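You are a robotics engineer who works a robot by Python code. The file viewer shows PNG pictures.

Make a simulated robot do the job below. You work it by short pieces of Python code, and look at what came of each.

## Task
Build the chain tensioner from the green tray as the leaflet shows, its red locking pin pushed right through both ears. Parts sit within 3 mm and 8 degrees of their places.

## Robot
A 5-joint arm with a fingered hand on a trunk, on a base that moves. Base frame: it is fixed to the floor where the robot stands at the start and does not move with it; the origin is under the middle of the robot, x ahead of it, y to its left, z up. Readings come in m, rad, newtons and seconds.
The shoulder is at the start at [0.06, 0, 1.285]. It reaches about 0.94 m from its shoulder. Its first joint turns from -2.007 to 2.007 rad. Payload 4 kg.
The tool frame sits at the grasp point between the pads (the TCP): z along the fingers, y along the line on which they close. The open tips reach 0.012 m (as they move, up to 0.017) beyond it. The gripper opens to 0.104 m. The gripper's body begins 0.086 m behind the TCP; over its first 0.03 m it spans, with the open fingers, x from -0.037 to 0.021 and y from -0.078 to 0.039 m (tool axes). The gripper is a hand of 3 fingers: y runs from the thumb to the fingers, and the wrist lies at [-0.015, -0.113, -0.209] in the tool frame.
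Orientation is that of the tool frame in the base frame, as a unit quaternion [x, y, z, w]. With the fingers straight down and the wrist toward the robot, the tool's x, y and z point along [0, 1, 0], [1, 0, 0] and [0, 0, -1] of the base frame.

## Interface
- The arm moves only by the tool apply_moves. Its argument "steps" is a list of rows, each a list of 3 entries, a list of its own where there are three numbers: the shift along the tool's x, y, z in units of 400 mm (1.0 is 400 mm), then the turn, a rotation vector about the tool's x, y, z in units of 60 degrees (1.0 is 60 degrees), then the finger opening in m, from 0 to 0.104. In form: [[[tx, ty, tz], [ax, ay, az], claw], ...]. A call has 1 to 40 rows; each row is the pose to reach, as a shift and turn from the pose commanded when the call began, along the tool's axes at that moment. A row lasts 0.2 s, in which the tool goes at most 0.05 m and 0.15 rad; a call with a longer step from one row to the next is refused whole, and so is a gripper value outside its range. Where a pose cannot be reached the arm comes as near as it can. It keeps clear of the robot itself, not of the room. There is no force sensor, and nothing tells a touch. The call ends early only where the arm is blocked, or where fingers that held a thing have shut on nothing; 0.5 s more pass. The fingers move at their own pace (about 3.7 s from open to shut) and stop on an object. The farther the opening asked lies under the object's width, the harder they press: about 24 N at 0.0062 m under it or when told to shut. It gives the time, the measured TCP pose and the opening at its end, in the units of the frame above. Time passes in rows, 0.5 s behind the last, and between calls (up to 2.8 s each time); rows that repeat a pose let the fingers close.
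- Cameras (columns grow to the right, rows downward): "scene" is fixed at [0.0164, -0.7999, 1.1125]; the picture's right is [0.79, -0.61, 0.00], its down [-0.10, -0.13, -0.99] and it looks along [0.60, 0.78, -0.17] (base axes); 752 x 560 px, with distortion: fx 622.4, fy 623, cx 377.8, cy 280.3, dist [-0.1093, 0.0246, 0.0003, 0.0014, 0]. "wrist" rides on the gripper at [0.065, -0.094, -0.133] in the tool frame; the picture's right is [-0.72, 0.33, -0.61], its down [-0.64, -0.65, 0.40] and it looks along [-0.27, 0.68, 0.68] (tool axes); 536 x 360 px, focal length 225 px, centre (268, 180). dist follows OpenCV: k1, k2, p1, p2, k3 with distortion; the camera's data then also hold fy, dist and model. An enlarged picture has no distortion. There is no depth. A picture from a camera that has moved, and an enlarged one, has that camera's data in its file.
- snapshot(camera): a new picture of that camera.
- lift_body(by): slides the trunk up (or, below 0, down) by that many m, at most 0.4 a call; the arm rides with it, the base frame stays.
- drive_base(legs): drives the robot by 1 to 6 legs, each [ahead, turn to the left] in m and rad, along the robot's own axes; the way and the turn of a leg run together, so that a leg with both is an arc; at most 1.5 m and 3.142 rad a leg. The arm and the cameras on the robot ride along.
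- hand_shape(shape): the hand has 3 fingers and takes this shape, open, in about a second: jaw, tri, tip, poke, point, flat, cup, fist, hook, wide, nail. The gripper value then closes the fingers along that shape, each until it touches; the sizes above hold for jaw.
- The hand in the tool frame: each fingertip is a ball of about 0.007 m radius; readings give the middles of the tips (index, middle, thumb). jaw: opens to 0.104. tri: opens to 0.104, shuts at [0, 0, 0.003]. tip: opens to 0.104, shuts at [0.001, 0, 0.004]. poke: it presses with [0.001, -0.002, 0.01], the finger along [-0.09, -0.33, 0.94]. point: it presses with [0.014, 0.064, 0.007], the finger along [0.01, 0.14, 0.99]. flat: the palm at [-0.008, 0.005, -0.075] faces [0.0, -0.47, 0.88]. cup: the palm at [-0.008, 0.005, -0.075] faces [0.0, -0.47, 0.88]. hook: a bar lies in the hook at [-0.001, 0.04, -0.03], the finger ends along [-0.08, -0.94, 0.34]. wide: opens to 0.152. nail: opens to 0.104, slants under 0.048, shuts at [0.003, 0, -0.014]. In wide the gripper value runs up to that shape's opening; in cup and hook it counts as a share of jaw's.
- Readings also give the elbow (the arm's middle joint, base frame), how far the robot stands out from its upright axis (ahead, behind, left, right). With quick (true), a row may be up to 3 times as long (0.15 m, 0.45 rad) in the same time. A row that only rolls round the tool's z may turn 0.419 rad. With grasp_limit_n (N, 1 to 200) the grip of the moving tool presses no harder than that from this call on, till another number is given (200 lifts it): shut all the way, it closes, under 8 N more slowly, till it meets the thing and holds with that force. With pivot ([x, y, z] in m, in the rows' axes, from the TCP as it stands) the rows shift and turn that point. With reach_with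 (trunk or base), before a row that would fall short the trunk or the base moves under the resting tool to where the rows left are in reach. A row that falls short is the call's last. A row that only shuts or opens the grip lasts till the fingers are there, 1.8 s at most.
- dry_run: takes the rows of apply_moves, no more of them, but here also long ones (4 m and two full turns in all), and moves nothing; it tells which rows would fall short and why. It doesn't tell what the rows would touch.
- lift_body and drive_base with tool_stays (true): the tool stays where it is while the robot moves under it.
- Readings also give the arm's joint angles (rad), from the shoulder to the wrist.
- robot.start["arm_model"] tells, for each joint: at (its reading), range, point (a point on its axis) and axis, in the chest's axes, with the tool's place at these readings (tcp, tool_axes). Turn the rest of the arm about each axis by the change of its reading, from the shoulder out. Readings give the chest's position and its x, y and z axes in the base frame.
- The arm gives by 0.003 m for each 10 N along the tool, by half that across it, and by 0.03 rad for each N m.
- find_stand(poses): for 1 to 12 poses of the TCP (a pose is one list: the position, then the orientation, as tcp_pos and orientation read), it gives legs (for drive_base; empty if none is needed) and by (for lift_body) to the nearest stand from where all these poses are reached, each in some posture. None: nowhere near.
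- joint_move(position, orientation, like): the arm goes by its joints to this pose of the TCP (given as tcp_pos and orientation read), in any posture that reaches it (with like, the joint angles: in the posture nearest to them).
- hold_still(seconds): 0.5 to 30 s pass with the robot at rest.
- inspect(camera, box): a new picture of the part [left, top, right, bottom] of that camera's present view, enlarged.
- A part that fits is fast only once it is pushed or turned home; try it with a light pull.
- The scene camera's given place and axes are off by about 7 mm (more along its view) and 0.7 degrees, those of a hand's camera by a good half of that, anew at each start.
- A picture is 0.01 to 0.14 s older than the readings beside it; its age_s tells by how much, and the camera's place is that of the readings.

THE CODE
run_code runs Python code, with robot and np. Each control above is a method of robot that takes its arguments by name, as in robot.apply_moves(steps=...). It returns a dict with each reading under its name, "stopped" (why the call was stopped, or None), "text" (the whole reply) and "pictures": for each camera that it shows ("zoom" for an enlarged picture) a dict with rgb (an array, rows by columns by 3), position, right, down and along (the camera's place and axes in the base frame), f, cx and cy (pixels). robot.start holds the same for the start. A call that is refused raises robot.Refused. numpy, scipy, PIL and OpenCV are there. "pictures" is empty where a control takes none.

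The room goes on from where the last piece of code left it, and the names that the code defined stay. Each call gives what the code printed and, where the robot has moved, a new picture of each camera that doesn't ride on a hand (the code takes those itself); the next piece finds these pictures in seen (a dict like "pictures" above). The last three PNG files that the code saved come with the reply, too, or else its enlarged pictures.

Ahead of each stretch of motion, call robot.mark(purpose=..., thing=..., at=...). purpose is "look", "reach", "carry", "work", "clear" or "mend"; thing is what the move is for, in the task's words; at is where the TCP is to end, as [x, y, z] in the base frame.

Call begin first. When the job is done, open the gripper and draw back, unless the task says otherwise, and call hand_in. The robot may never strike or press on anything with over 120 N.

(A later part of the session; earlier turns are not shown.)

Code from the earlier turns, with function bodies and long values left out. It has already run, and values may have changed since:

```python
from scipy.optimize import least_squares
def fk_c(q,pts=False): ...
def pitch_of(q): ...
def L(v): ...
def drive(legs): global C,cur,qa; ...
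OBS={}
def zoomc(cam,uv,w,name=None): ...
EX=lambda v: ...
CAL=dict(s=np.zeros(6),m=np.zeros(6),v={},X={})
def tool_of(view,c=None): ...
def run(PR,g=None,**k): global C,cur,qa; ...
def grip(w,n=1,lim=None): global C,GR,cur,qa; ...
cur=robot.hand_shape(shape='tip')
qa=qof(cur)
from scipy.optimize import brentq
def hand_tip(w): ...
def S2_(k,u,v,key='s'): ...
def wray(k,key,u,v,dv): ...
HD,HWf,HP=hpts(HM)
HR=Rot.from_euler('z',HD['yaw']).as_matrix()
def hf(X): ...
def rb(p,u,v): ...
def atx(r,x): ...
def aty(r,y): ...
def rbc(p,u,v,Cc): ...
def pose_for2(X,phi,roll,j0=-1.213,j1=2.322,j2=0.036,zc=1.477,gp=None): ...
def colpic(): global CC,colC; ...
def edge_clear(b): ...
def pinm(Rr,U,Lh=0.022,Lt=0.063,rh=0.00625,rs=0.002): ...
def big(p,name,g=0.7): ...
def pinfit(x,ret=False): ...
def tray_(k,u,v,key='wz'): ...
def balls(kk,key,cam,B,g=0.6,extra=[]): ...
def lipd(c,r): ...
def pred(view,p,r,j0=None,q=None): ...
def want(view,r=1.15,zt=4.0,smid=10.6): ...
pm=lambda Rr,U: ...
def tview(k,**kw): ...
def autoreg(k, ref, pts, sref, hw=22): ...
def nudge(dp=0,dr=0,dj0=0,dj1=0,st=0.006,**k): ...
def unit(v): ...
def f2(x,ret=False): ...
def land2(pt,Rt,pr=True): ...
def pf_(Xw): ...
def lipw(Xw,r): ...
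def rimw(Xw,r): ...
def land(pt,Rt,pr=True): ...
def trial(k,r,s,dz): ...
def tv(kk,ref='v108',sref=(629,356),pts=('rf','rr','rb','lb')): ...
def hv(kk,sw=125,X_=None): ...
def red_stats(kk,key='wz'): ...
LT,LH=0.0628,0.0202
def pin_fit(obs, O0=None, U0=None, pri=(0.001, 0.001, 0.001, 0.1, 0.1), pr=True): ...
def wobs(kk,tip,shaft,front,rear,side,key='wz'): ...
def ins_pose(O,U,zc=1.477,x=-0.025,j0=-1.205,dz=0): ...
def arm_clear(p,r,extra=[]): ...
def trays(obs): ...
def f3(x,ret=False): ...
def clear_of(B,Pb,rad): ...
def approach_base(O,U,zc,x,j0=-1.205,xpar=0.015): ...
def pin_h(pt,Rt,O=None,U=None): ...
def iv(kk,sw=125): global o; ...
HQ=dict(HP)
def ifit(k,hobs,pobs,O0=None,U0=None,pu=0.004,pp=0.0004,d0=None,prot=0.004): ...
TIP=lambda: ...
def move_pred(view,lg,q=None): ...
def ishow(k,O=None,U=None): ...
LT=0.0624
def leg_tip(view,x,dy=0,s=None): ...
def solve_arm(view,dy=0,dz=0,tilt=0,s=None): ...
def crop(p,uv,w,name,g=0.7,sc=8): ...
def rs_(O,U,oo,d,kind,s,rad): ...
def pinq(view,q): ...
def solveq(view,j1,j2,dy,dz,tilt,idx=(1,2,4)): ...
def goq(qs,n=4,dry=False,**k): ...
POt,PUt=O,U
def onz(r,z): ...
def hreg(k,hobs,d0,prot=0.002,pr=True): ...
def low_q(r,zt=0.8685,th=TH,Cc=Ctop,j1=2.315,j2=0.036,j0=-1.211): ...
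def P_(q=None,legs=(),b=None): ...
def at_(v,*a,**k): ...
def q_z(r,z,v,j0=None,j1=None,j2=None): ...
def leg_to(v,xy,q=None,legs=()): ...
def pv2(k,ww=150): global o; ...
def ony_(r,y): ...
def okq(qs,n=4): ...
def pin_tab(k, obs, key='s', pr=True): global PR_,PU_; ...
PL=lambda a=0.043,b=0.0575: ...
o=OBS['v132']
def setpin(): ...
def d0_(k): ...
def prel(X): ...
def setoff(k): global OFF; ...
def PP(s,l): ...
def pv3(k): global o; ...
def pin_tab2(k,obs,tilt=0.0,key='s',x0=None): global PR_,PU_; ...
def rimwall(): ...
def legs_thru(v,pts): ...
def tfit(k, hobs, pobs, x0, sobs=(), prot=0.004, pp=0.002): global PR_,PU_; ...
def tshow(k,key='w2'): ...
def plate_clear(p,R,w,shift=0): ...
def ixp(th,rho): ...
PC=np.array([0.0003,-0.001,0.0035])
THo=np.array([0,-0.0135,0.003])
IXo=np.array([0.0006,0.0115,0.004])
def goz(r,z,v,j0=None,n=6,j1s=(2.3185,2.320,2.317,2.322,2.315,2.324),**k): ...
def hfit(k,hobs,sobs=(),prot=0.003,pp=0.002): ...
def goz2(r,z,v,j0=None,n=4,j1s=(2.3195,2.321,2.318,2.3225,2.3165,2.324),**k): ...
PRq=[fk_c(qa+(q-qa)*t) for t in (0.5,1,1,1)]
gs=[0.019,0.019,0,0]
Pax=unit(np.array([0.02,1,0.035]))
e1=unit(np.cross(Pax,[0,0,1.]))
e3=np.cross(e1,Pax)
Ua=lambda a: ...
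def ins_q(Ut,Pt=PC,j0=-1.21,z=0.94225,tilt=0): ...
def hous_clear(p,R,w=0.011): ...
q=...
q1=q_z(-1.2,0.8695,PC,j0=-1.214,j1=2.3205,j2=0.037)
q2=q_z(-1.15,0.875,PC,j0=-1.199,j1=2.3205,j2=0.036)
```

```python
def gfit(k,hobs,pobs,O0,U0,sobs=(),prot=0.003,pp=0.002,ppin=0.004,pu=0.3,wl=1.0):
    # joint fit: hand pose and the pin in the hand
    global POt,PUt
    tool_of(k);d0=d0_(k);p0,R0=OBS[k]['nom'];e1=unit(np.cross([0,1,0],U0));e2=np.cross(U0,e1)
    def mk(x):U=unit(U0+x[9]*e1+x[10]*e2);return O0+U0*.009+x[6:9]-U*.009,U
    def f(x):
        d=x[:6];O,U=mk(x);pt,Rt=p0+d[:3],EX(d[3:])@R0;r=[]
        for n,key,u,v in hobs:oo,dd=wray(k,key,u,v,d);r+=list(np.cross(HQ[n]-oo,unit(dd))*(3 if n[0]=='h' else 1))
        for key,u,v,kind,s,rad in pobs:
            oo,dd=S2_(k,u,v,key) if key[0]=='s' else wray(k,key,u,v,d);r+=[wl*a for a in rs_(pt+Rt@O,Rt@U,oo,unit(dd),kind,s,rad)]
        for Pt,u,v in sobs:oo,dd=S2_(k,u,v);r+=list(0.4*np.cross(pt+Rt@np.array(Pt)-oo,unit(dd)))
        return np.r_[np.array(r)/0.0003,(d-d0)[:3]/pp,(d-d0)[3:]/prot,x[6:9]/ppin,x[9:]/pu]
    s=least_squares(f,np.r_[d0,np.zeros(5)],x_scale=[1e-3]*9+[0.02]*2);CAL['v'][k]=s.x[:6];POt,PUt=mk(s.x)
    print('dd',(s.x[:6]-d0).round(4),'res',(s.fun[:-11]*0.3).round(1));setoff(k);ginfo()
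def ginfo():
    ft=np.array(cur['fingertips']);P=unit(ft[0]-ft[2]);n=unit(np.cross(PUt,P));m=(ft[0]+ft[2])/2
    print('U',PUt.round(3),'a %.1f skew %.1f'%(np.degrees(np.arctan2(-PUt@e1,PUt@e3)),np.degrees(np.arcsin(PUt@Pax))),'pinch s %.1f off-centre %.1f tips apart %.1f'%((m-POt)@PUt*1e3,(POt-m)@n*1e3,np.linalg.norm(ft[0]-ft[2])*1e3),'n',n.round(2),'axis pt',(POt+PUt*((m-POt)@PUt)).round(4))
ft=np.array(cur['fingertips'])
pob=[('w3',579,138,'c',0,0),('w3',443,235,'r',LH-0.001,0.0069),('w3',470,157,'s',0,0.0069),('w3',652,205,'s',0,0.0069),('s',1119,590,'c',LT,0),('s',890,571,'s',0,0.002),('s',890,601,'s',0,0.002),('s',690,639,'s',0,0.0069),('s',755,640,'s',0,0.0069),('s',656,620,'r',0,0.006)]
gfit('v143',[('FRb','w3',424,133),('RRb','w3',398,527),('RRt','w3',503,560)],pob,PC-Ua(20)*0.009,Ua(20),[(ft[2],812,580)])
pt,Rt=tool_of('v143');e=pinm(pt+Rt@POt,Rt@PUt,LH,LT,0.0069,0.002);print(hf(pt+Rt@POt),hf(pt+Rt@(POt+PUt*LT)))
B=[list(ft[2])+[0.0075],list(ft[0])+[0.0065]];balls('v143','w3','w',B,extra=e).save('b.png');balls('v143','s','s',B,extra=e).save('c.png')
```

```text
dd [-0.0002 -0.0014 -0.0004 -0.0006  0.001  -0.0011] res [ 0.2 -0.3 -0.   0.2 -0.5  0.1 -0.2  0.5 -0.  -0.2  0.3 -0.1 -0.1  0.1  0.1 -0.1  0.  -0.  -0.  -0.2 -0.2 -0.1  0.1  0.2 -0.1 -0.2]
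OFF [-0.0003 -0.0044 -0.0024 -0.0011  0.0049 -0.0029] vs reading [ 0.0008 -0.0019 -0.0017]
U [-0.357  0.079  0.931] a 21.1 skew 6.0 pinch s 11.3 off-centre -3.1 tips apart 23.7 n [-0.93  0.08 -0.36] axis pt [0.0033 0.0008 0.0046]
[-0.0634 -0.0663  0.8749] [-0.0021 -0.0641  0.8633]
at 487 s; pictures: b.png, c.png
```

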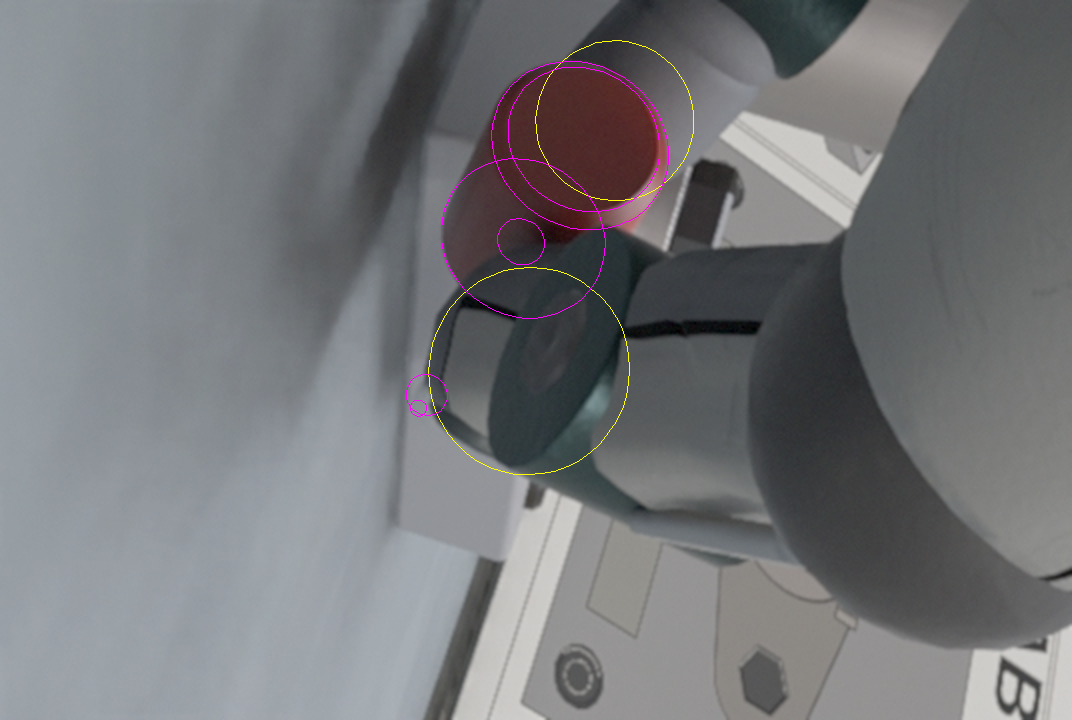

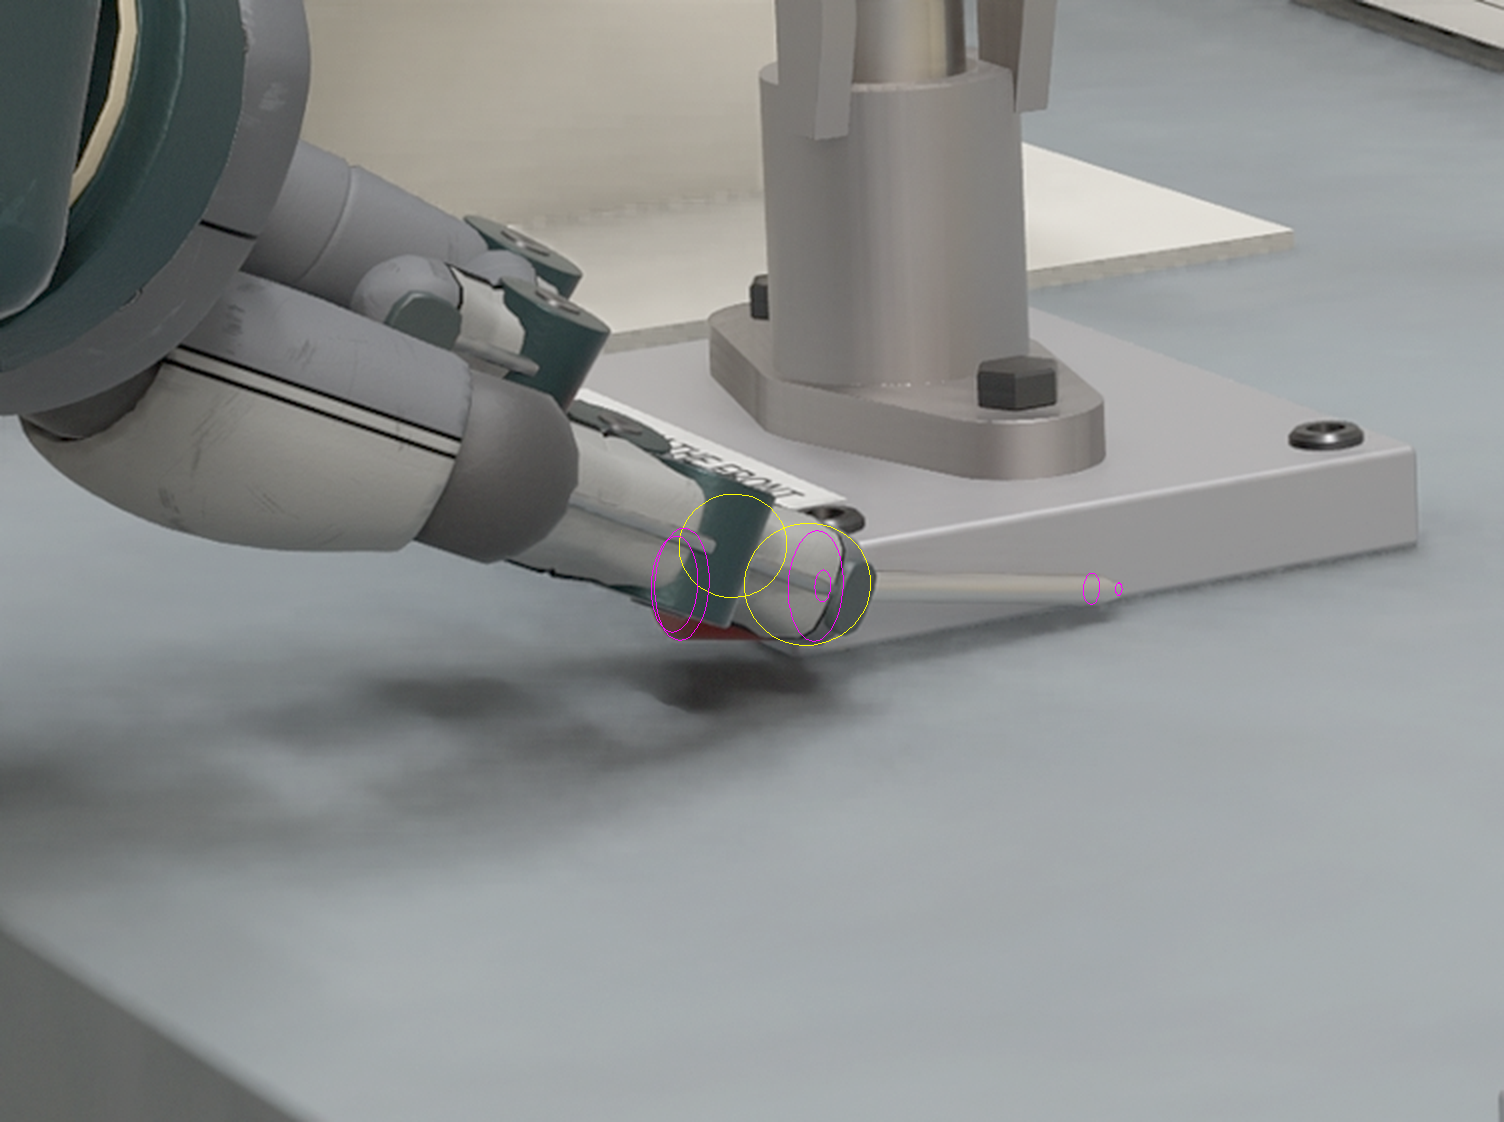

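```python
qd=q_z(-1.2,0.8705,PC,j0=-1.205,j1=2.3195,j2=0.036);lg=leg_to(PC,HWf(-0.058,-0.078,0.87),qd);print(lg)
robot.mark(purpose='mend',thing='red locking pin',at=L(P_(qd,[lg])[0]))
drive([lg]);goz(-1.2,0.8705,PC,-1.205,n=6);pv3('v144');o['w3']=zoomc('wrist',(255,240),110);big(o['w3'],'b.png',0.6)
```

```text
[-0.0163 -0.0281]
drive [-0.2532, -0.3775, -0.471] [-1.199  2.321  0.031 -0.396 -1.154] [0.3496, 0.0476, 0.8788] [] dt 1.4
every row is in reach
[-1.203  2.311  0.052 -0.379 -1.197] pitch 23.7 [0.3476, 0.0475, 0.8751] 0.0071 []
dq err [ 0.002  -0.0075  0.016  -0.0132  0.003 ] None
thumb [  9.4 -24.8  12.4] [[0.0009, 0.0098, 0.0041], [-0.0078, -0.0031, -0.0581], [0.0003, -0.0112, 0.0026]]
at 490 s; pictures: scene, a.png, c.png, b.png
```

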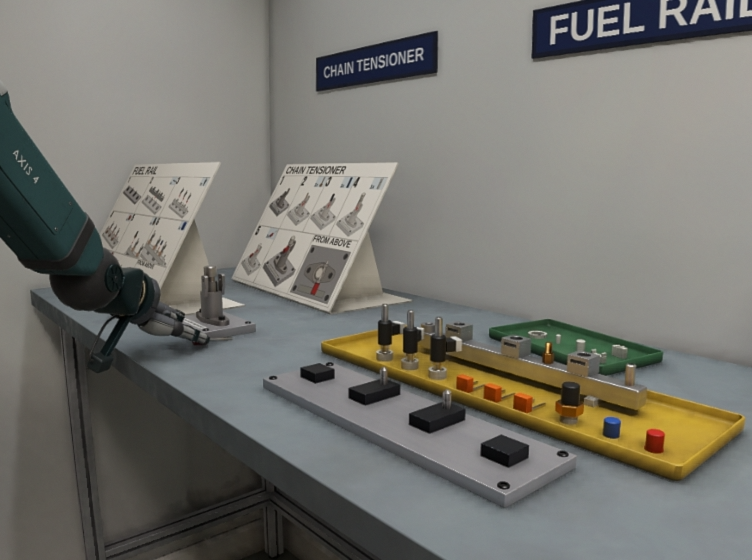

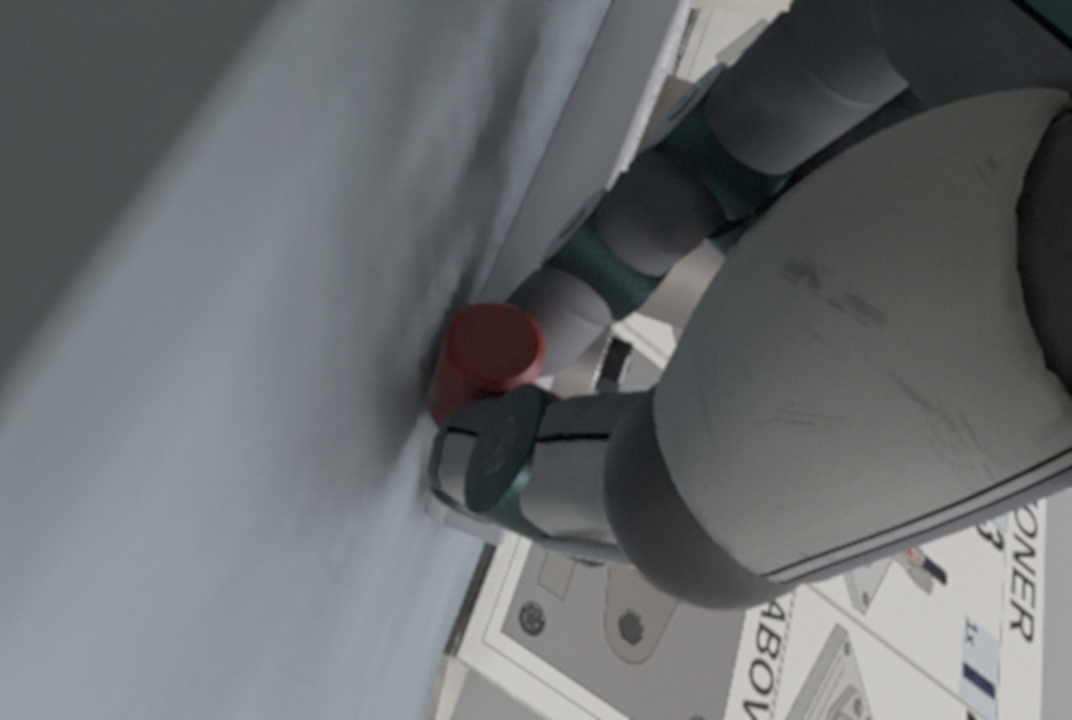

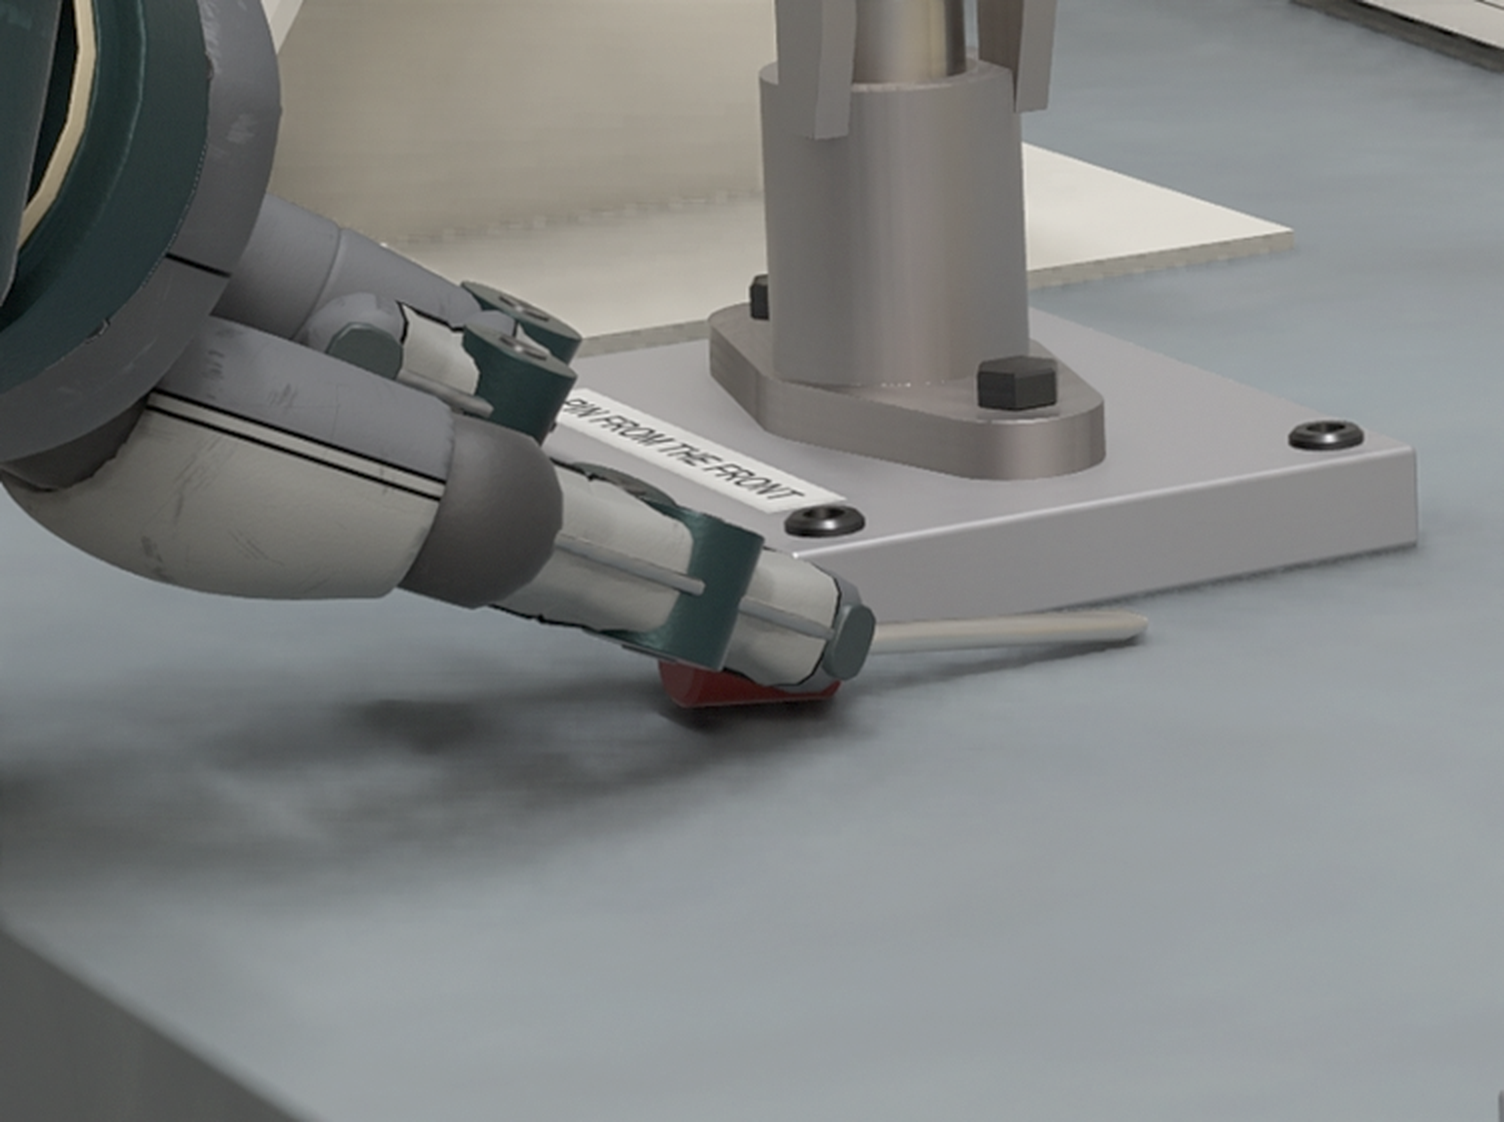

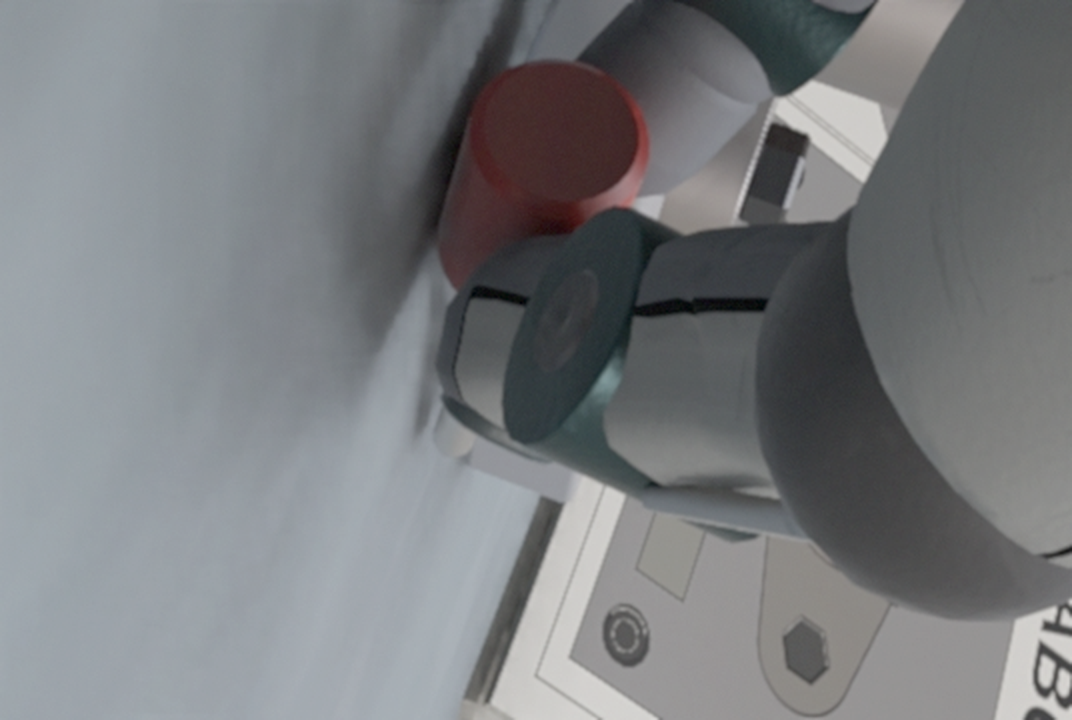

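```python
q=q_z(-1.2,0.8668,PC,j0=qa[0]-0.005,j1=2.319,j2=0.036);qm=q_z(-1.2,at_(PC)[2]-0.0005,PC,j1=2.319,j2=0.036)
print(hf(at_(PC)),hf(at_(PC,qm)),hf(at_(PC,q)))
GR=0.019;goq([qm,q],n=4);pv3('v145');o['w3']=zoomc('wrist',(255,232),110);big(o['w3'],'b.png',0.6)
```

```text
[-0.0609 -0.0802  0.8707] [-0.0615 -0.0808  0.8702] [-0.0652 -0.0792  0.8668]
every row is in reach
[-1.208  2.316  0.042 -0.347 -1.201] pitch 25.2 [0.3417, 0.0469, 0.8682] 0.0184 []
dq err [ 0.     -0.003   0.006   0.0024 -0.001 ] None
thumb [  4.7 -24.3   7.3] [[0.0, 0.0162, 0.004], [-0.0087, -0.0048, -0.0482], [0.0001, -0.0177, 0.004]]
at 492 s; pictures: scene, a.png, c.png, b.png
```

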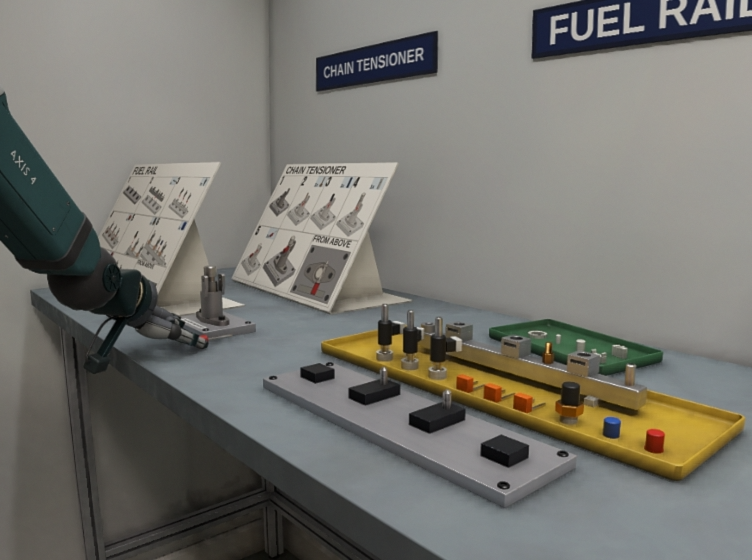

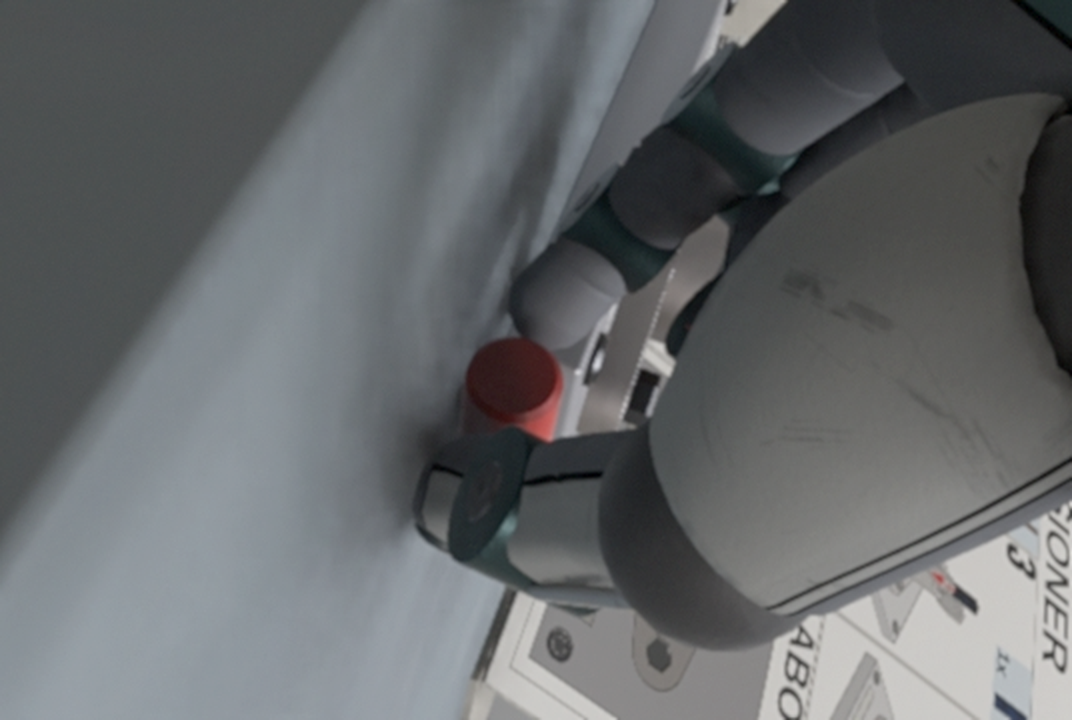

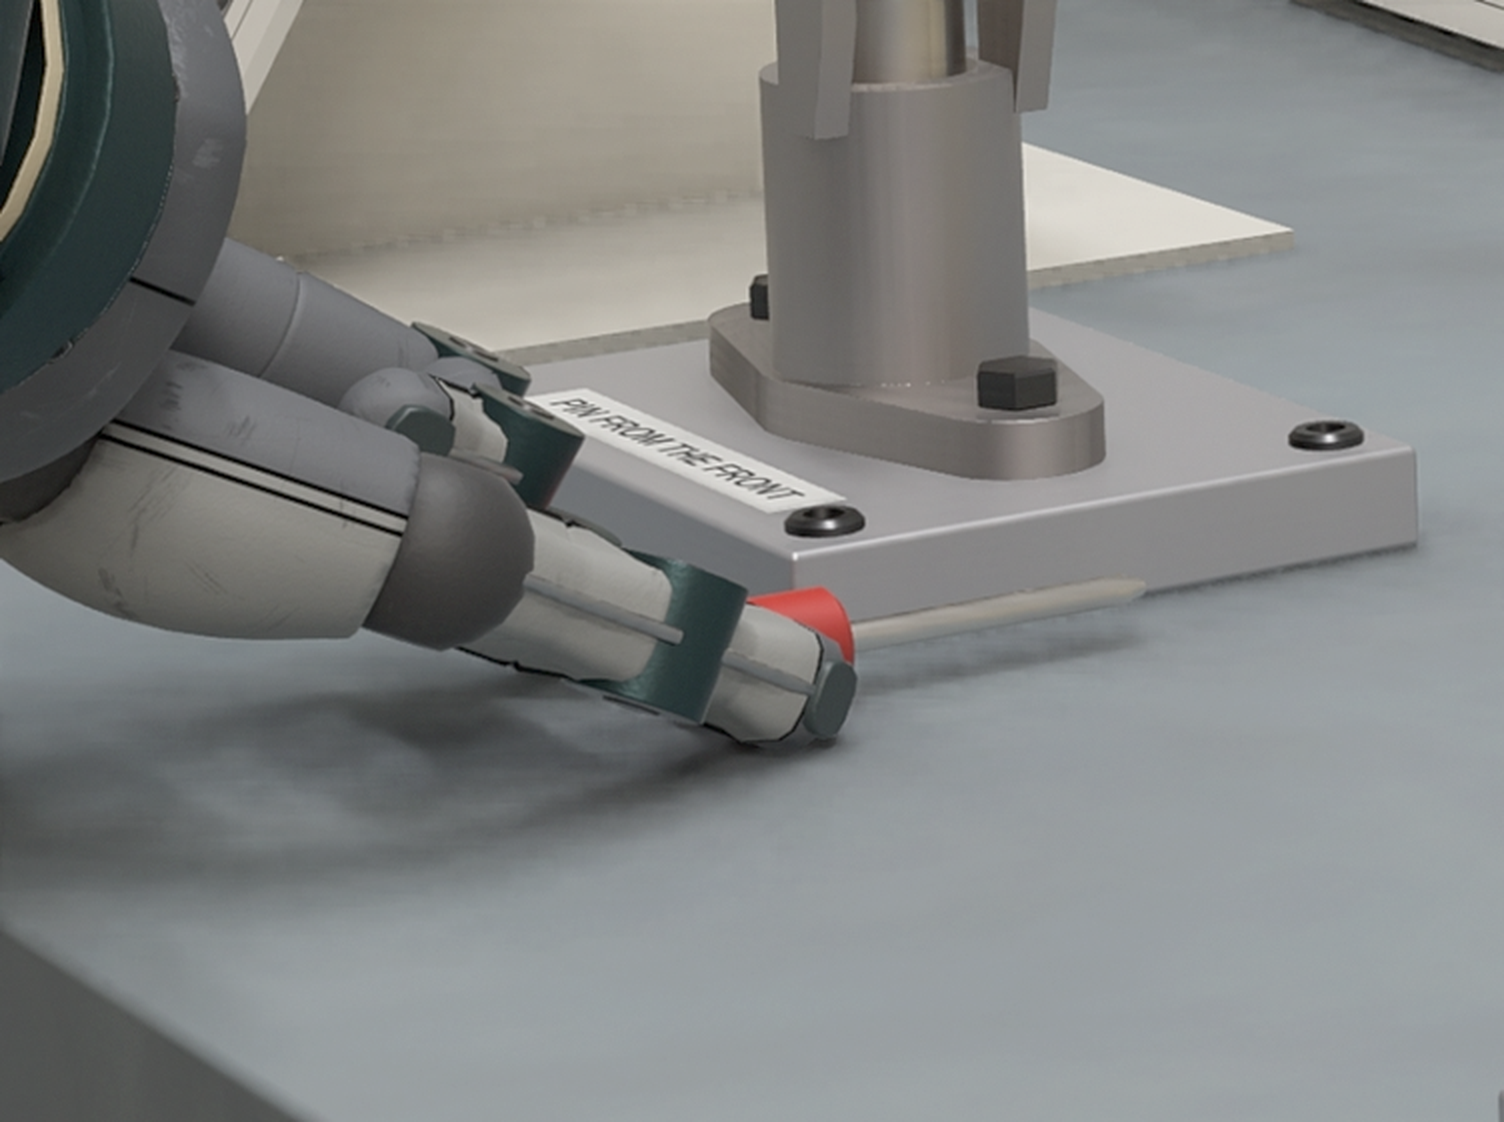

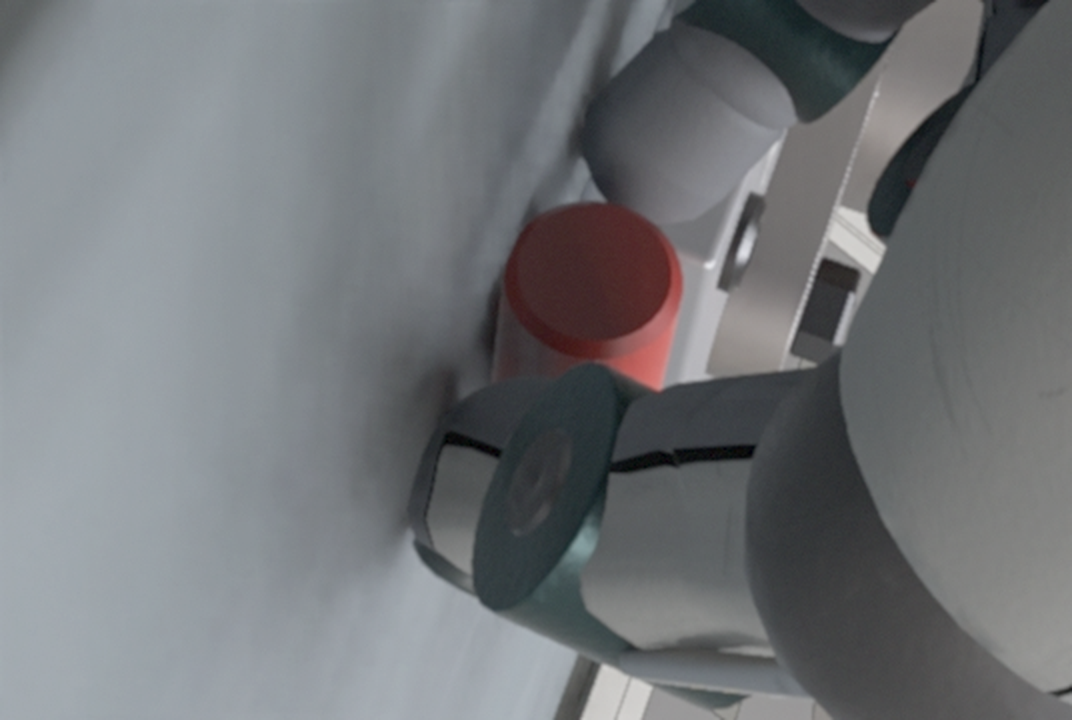

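```python
ft=np.array(cur['fingertips'])
pob=[('s',1144,587,'c',LT,0),('s',854,640,'r',LH-0.001,0.0069),('s',770,595,'s',0,0.0069),('s',810,588,'s',0,0.0069),('s',870,618,'s',0,0.002),('w3',594,272,'c',0,0),('w3',494,360,'s',0,0.0069),('w3',667,370,'s',0,0.0069)]
tfit('v145',[('FR','w3',745,243),('FRt','w3',709,265)],pob,[0.337,0.045,0],sobs=[(ft[2],790,683)]);setoff('v145')
print(prel(at_(PC)),prel(at_(THo)),prel(at_(IXo)))
if 5<prel(at_(PC))[0]<12 and prel(at_(PC))[2]<8:
    grip(0.0,10,lim=5);pv3('v146');o['w3']=zoomc('wrist',(255,232),110);big(o['w3'],'b.png',0.6)
```

```text
rear [0.3395 0.0447 0.8669] hf [-0.0672 -0.0763  0.8669] az 3.8 (housing 0.0) dd [ 0.0036  0.0024  0.0007 -0.0003 -0.0001 -0.0007] res [ 0.1 -0.1  0.2 -0.2  0.3 -0.2 -0.3  0.2  0.1  0.   0.2  0.2  0.1  0.1 -0.1 -0.1 -0.   0.4  0.7 -0.3 -0.2]
corner in pin frame [23.2 17.5  0. ]
OFF [ 0.0033 -0.0021 -0.0016 -0.0014  0.0048 -0.0035] vs reading [ 0.0005 -0.0021  0.0002]
[ 5.4 -1.2  6.3] [  4.3 -13.6   6.8] [ 6.4 11.3  5.8]
grip 0.0097 [[0.0012, 0.0122, 0.004], [-0.0081, -0.003, -0.0569], [-0.0005, -0.0136, 0.0029]] [-1.21   2.32   0.033 -0.342 -1.199] [0.3404, 0.0482, 0.8702] [] 494.4
thumb [ 4.8 -4.6  8.5] [[0.0012, 0.0122, 0.004], [-0.0081, -0.003, -0.0569], [-0.0005, -0.0136, 0.0029]]
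at 494 s; pictures: scene, a.png, c.png, b.png
```

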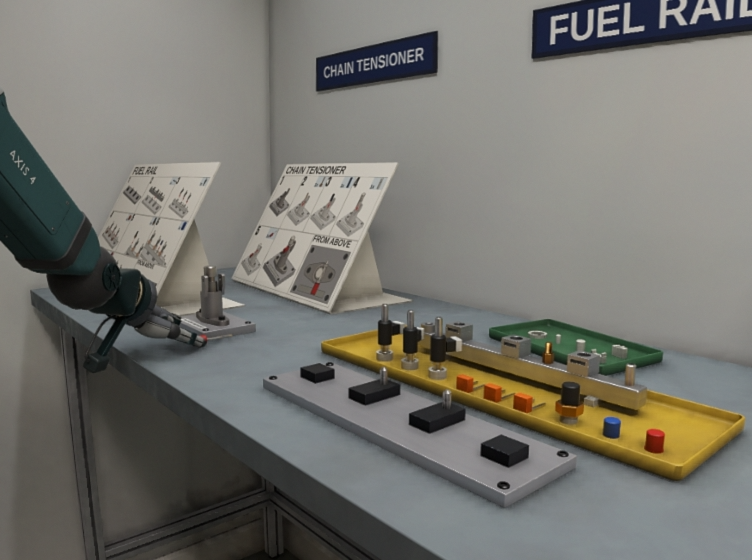

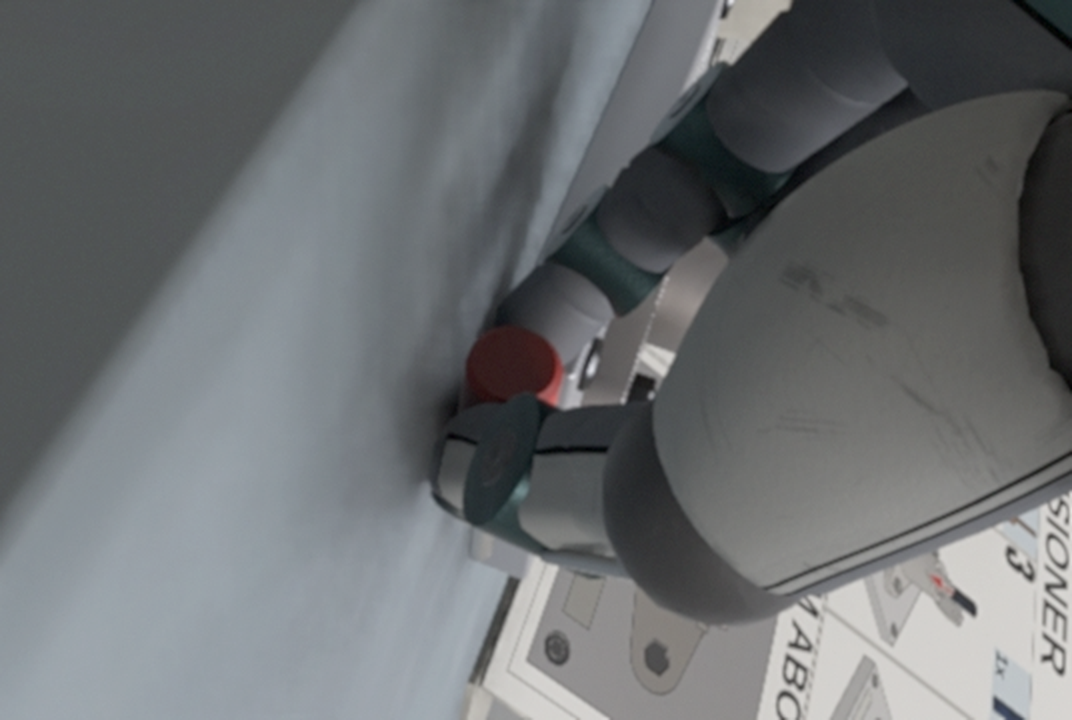

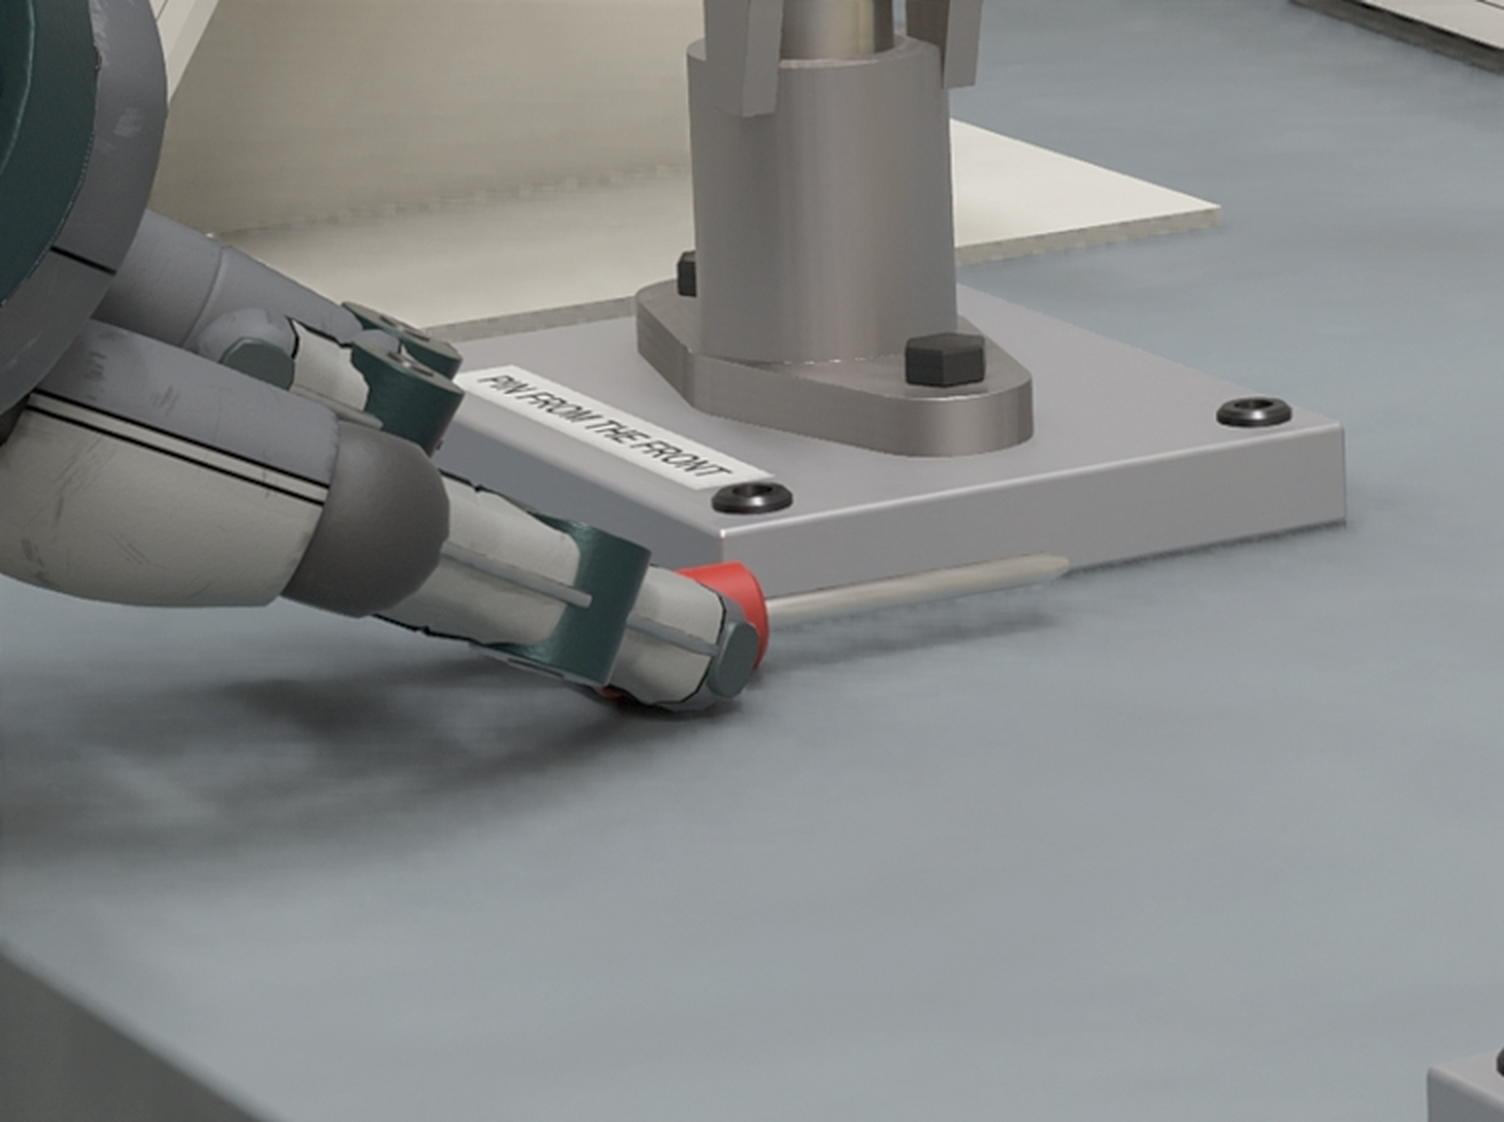

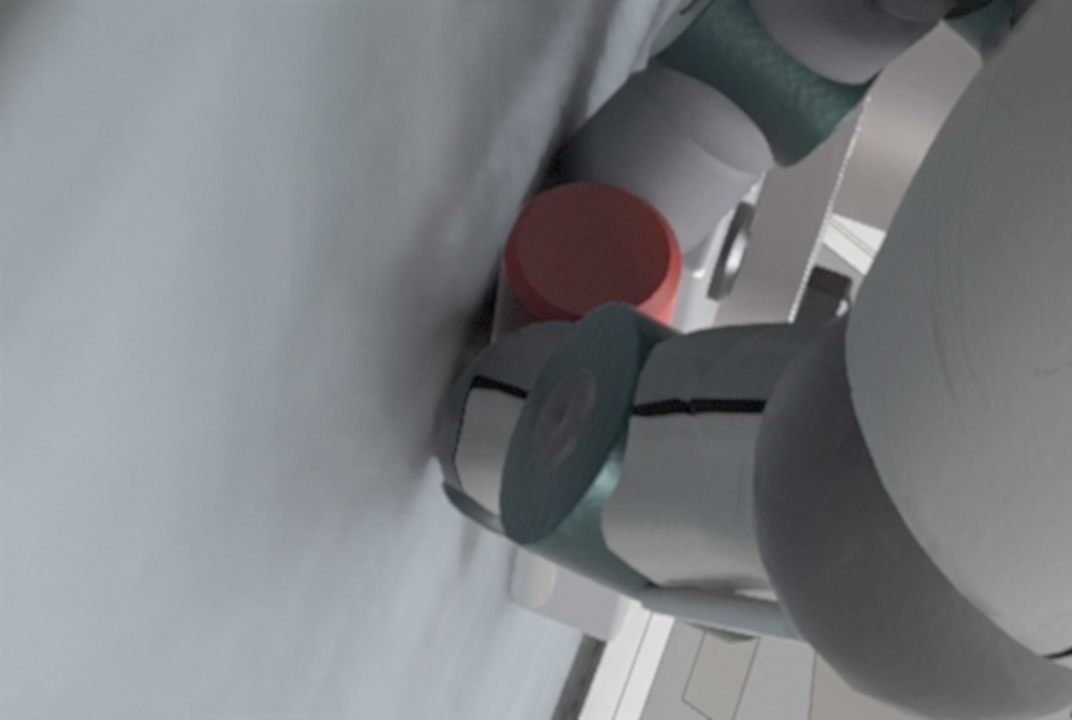

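```python
q1=q_z(-1.22,0.872,PC,j1=2.3205,j2=0.036);q2=q_z(-1.48,0.881,PC,j0=-1.212,j1=2.3205,j2=0.036)
robot.mark(purpose='mend',thing='red locking pin',at=L(HWf(-0.064,-0.045,0.874)))
goq([q1,(q1+q2)/2,q2],n=4);PR_=HWf(-0.068,-0.06,0.8669);pv3('v147');o['w3']=zoomc('wrist',(255,240),110);big(o['w3'],'b.png',0.6)
```

```text
every row is in reach
[-1.213  2.318  0.04  -0.387 -1.477] pitch 22.9 [0.3481, 0.0511, 0.8849] 0.0097 []
dq err [-0.001  -0.0025  0.004  -0.0088  0.003 ] None
thumb [ 14.8 -18.9  25.2] [[0.0012, 0.0122, 0.004], [-0.0081, -0.003, -0.0569], [-0.0005, -0.0136, 0.0029]]
at 497 s; pictures: scene, a.png, c.png, b.png
```

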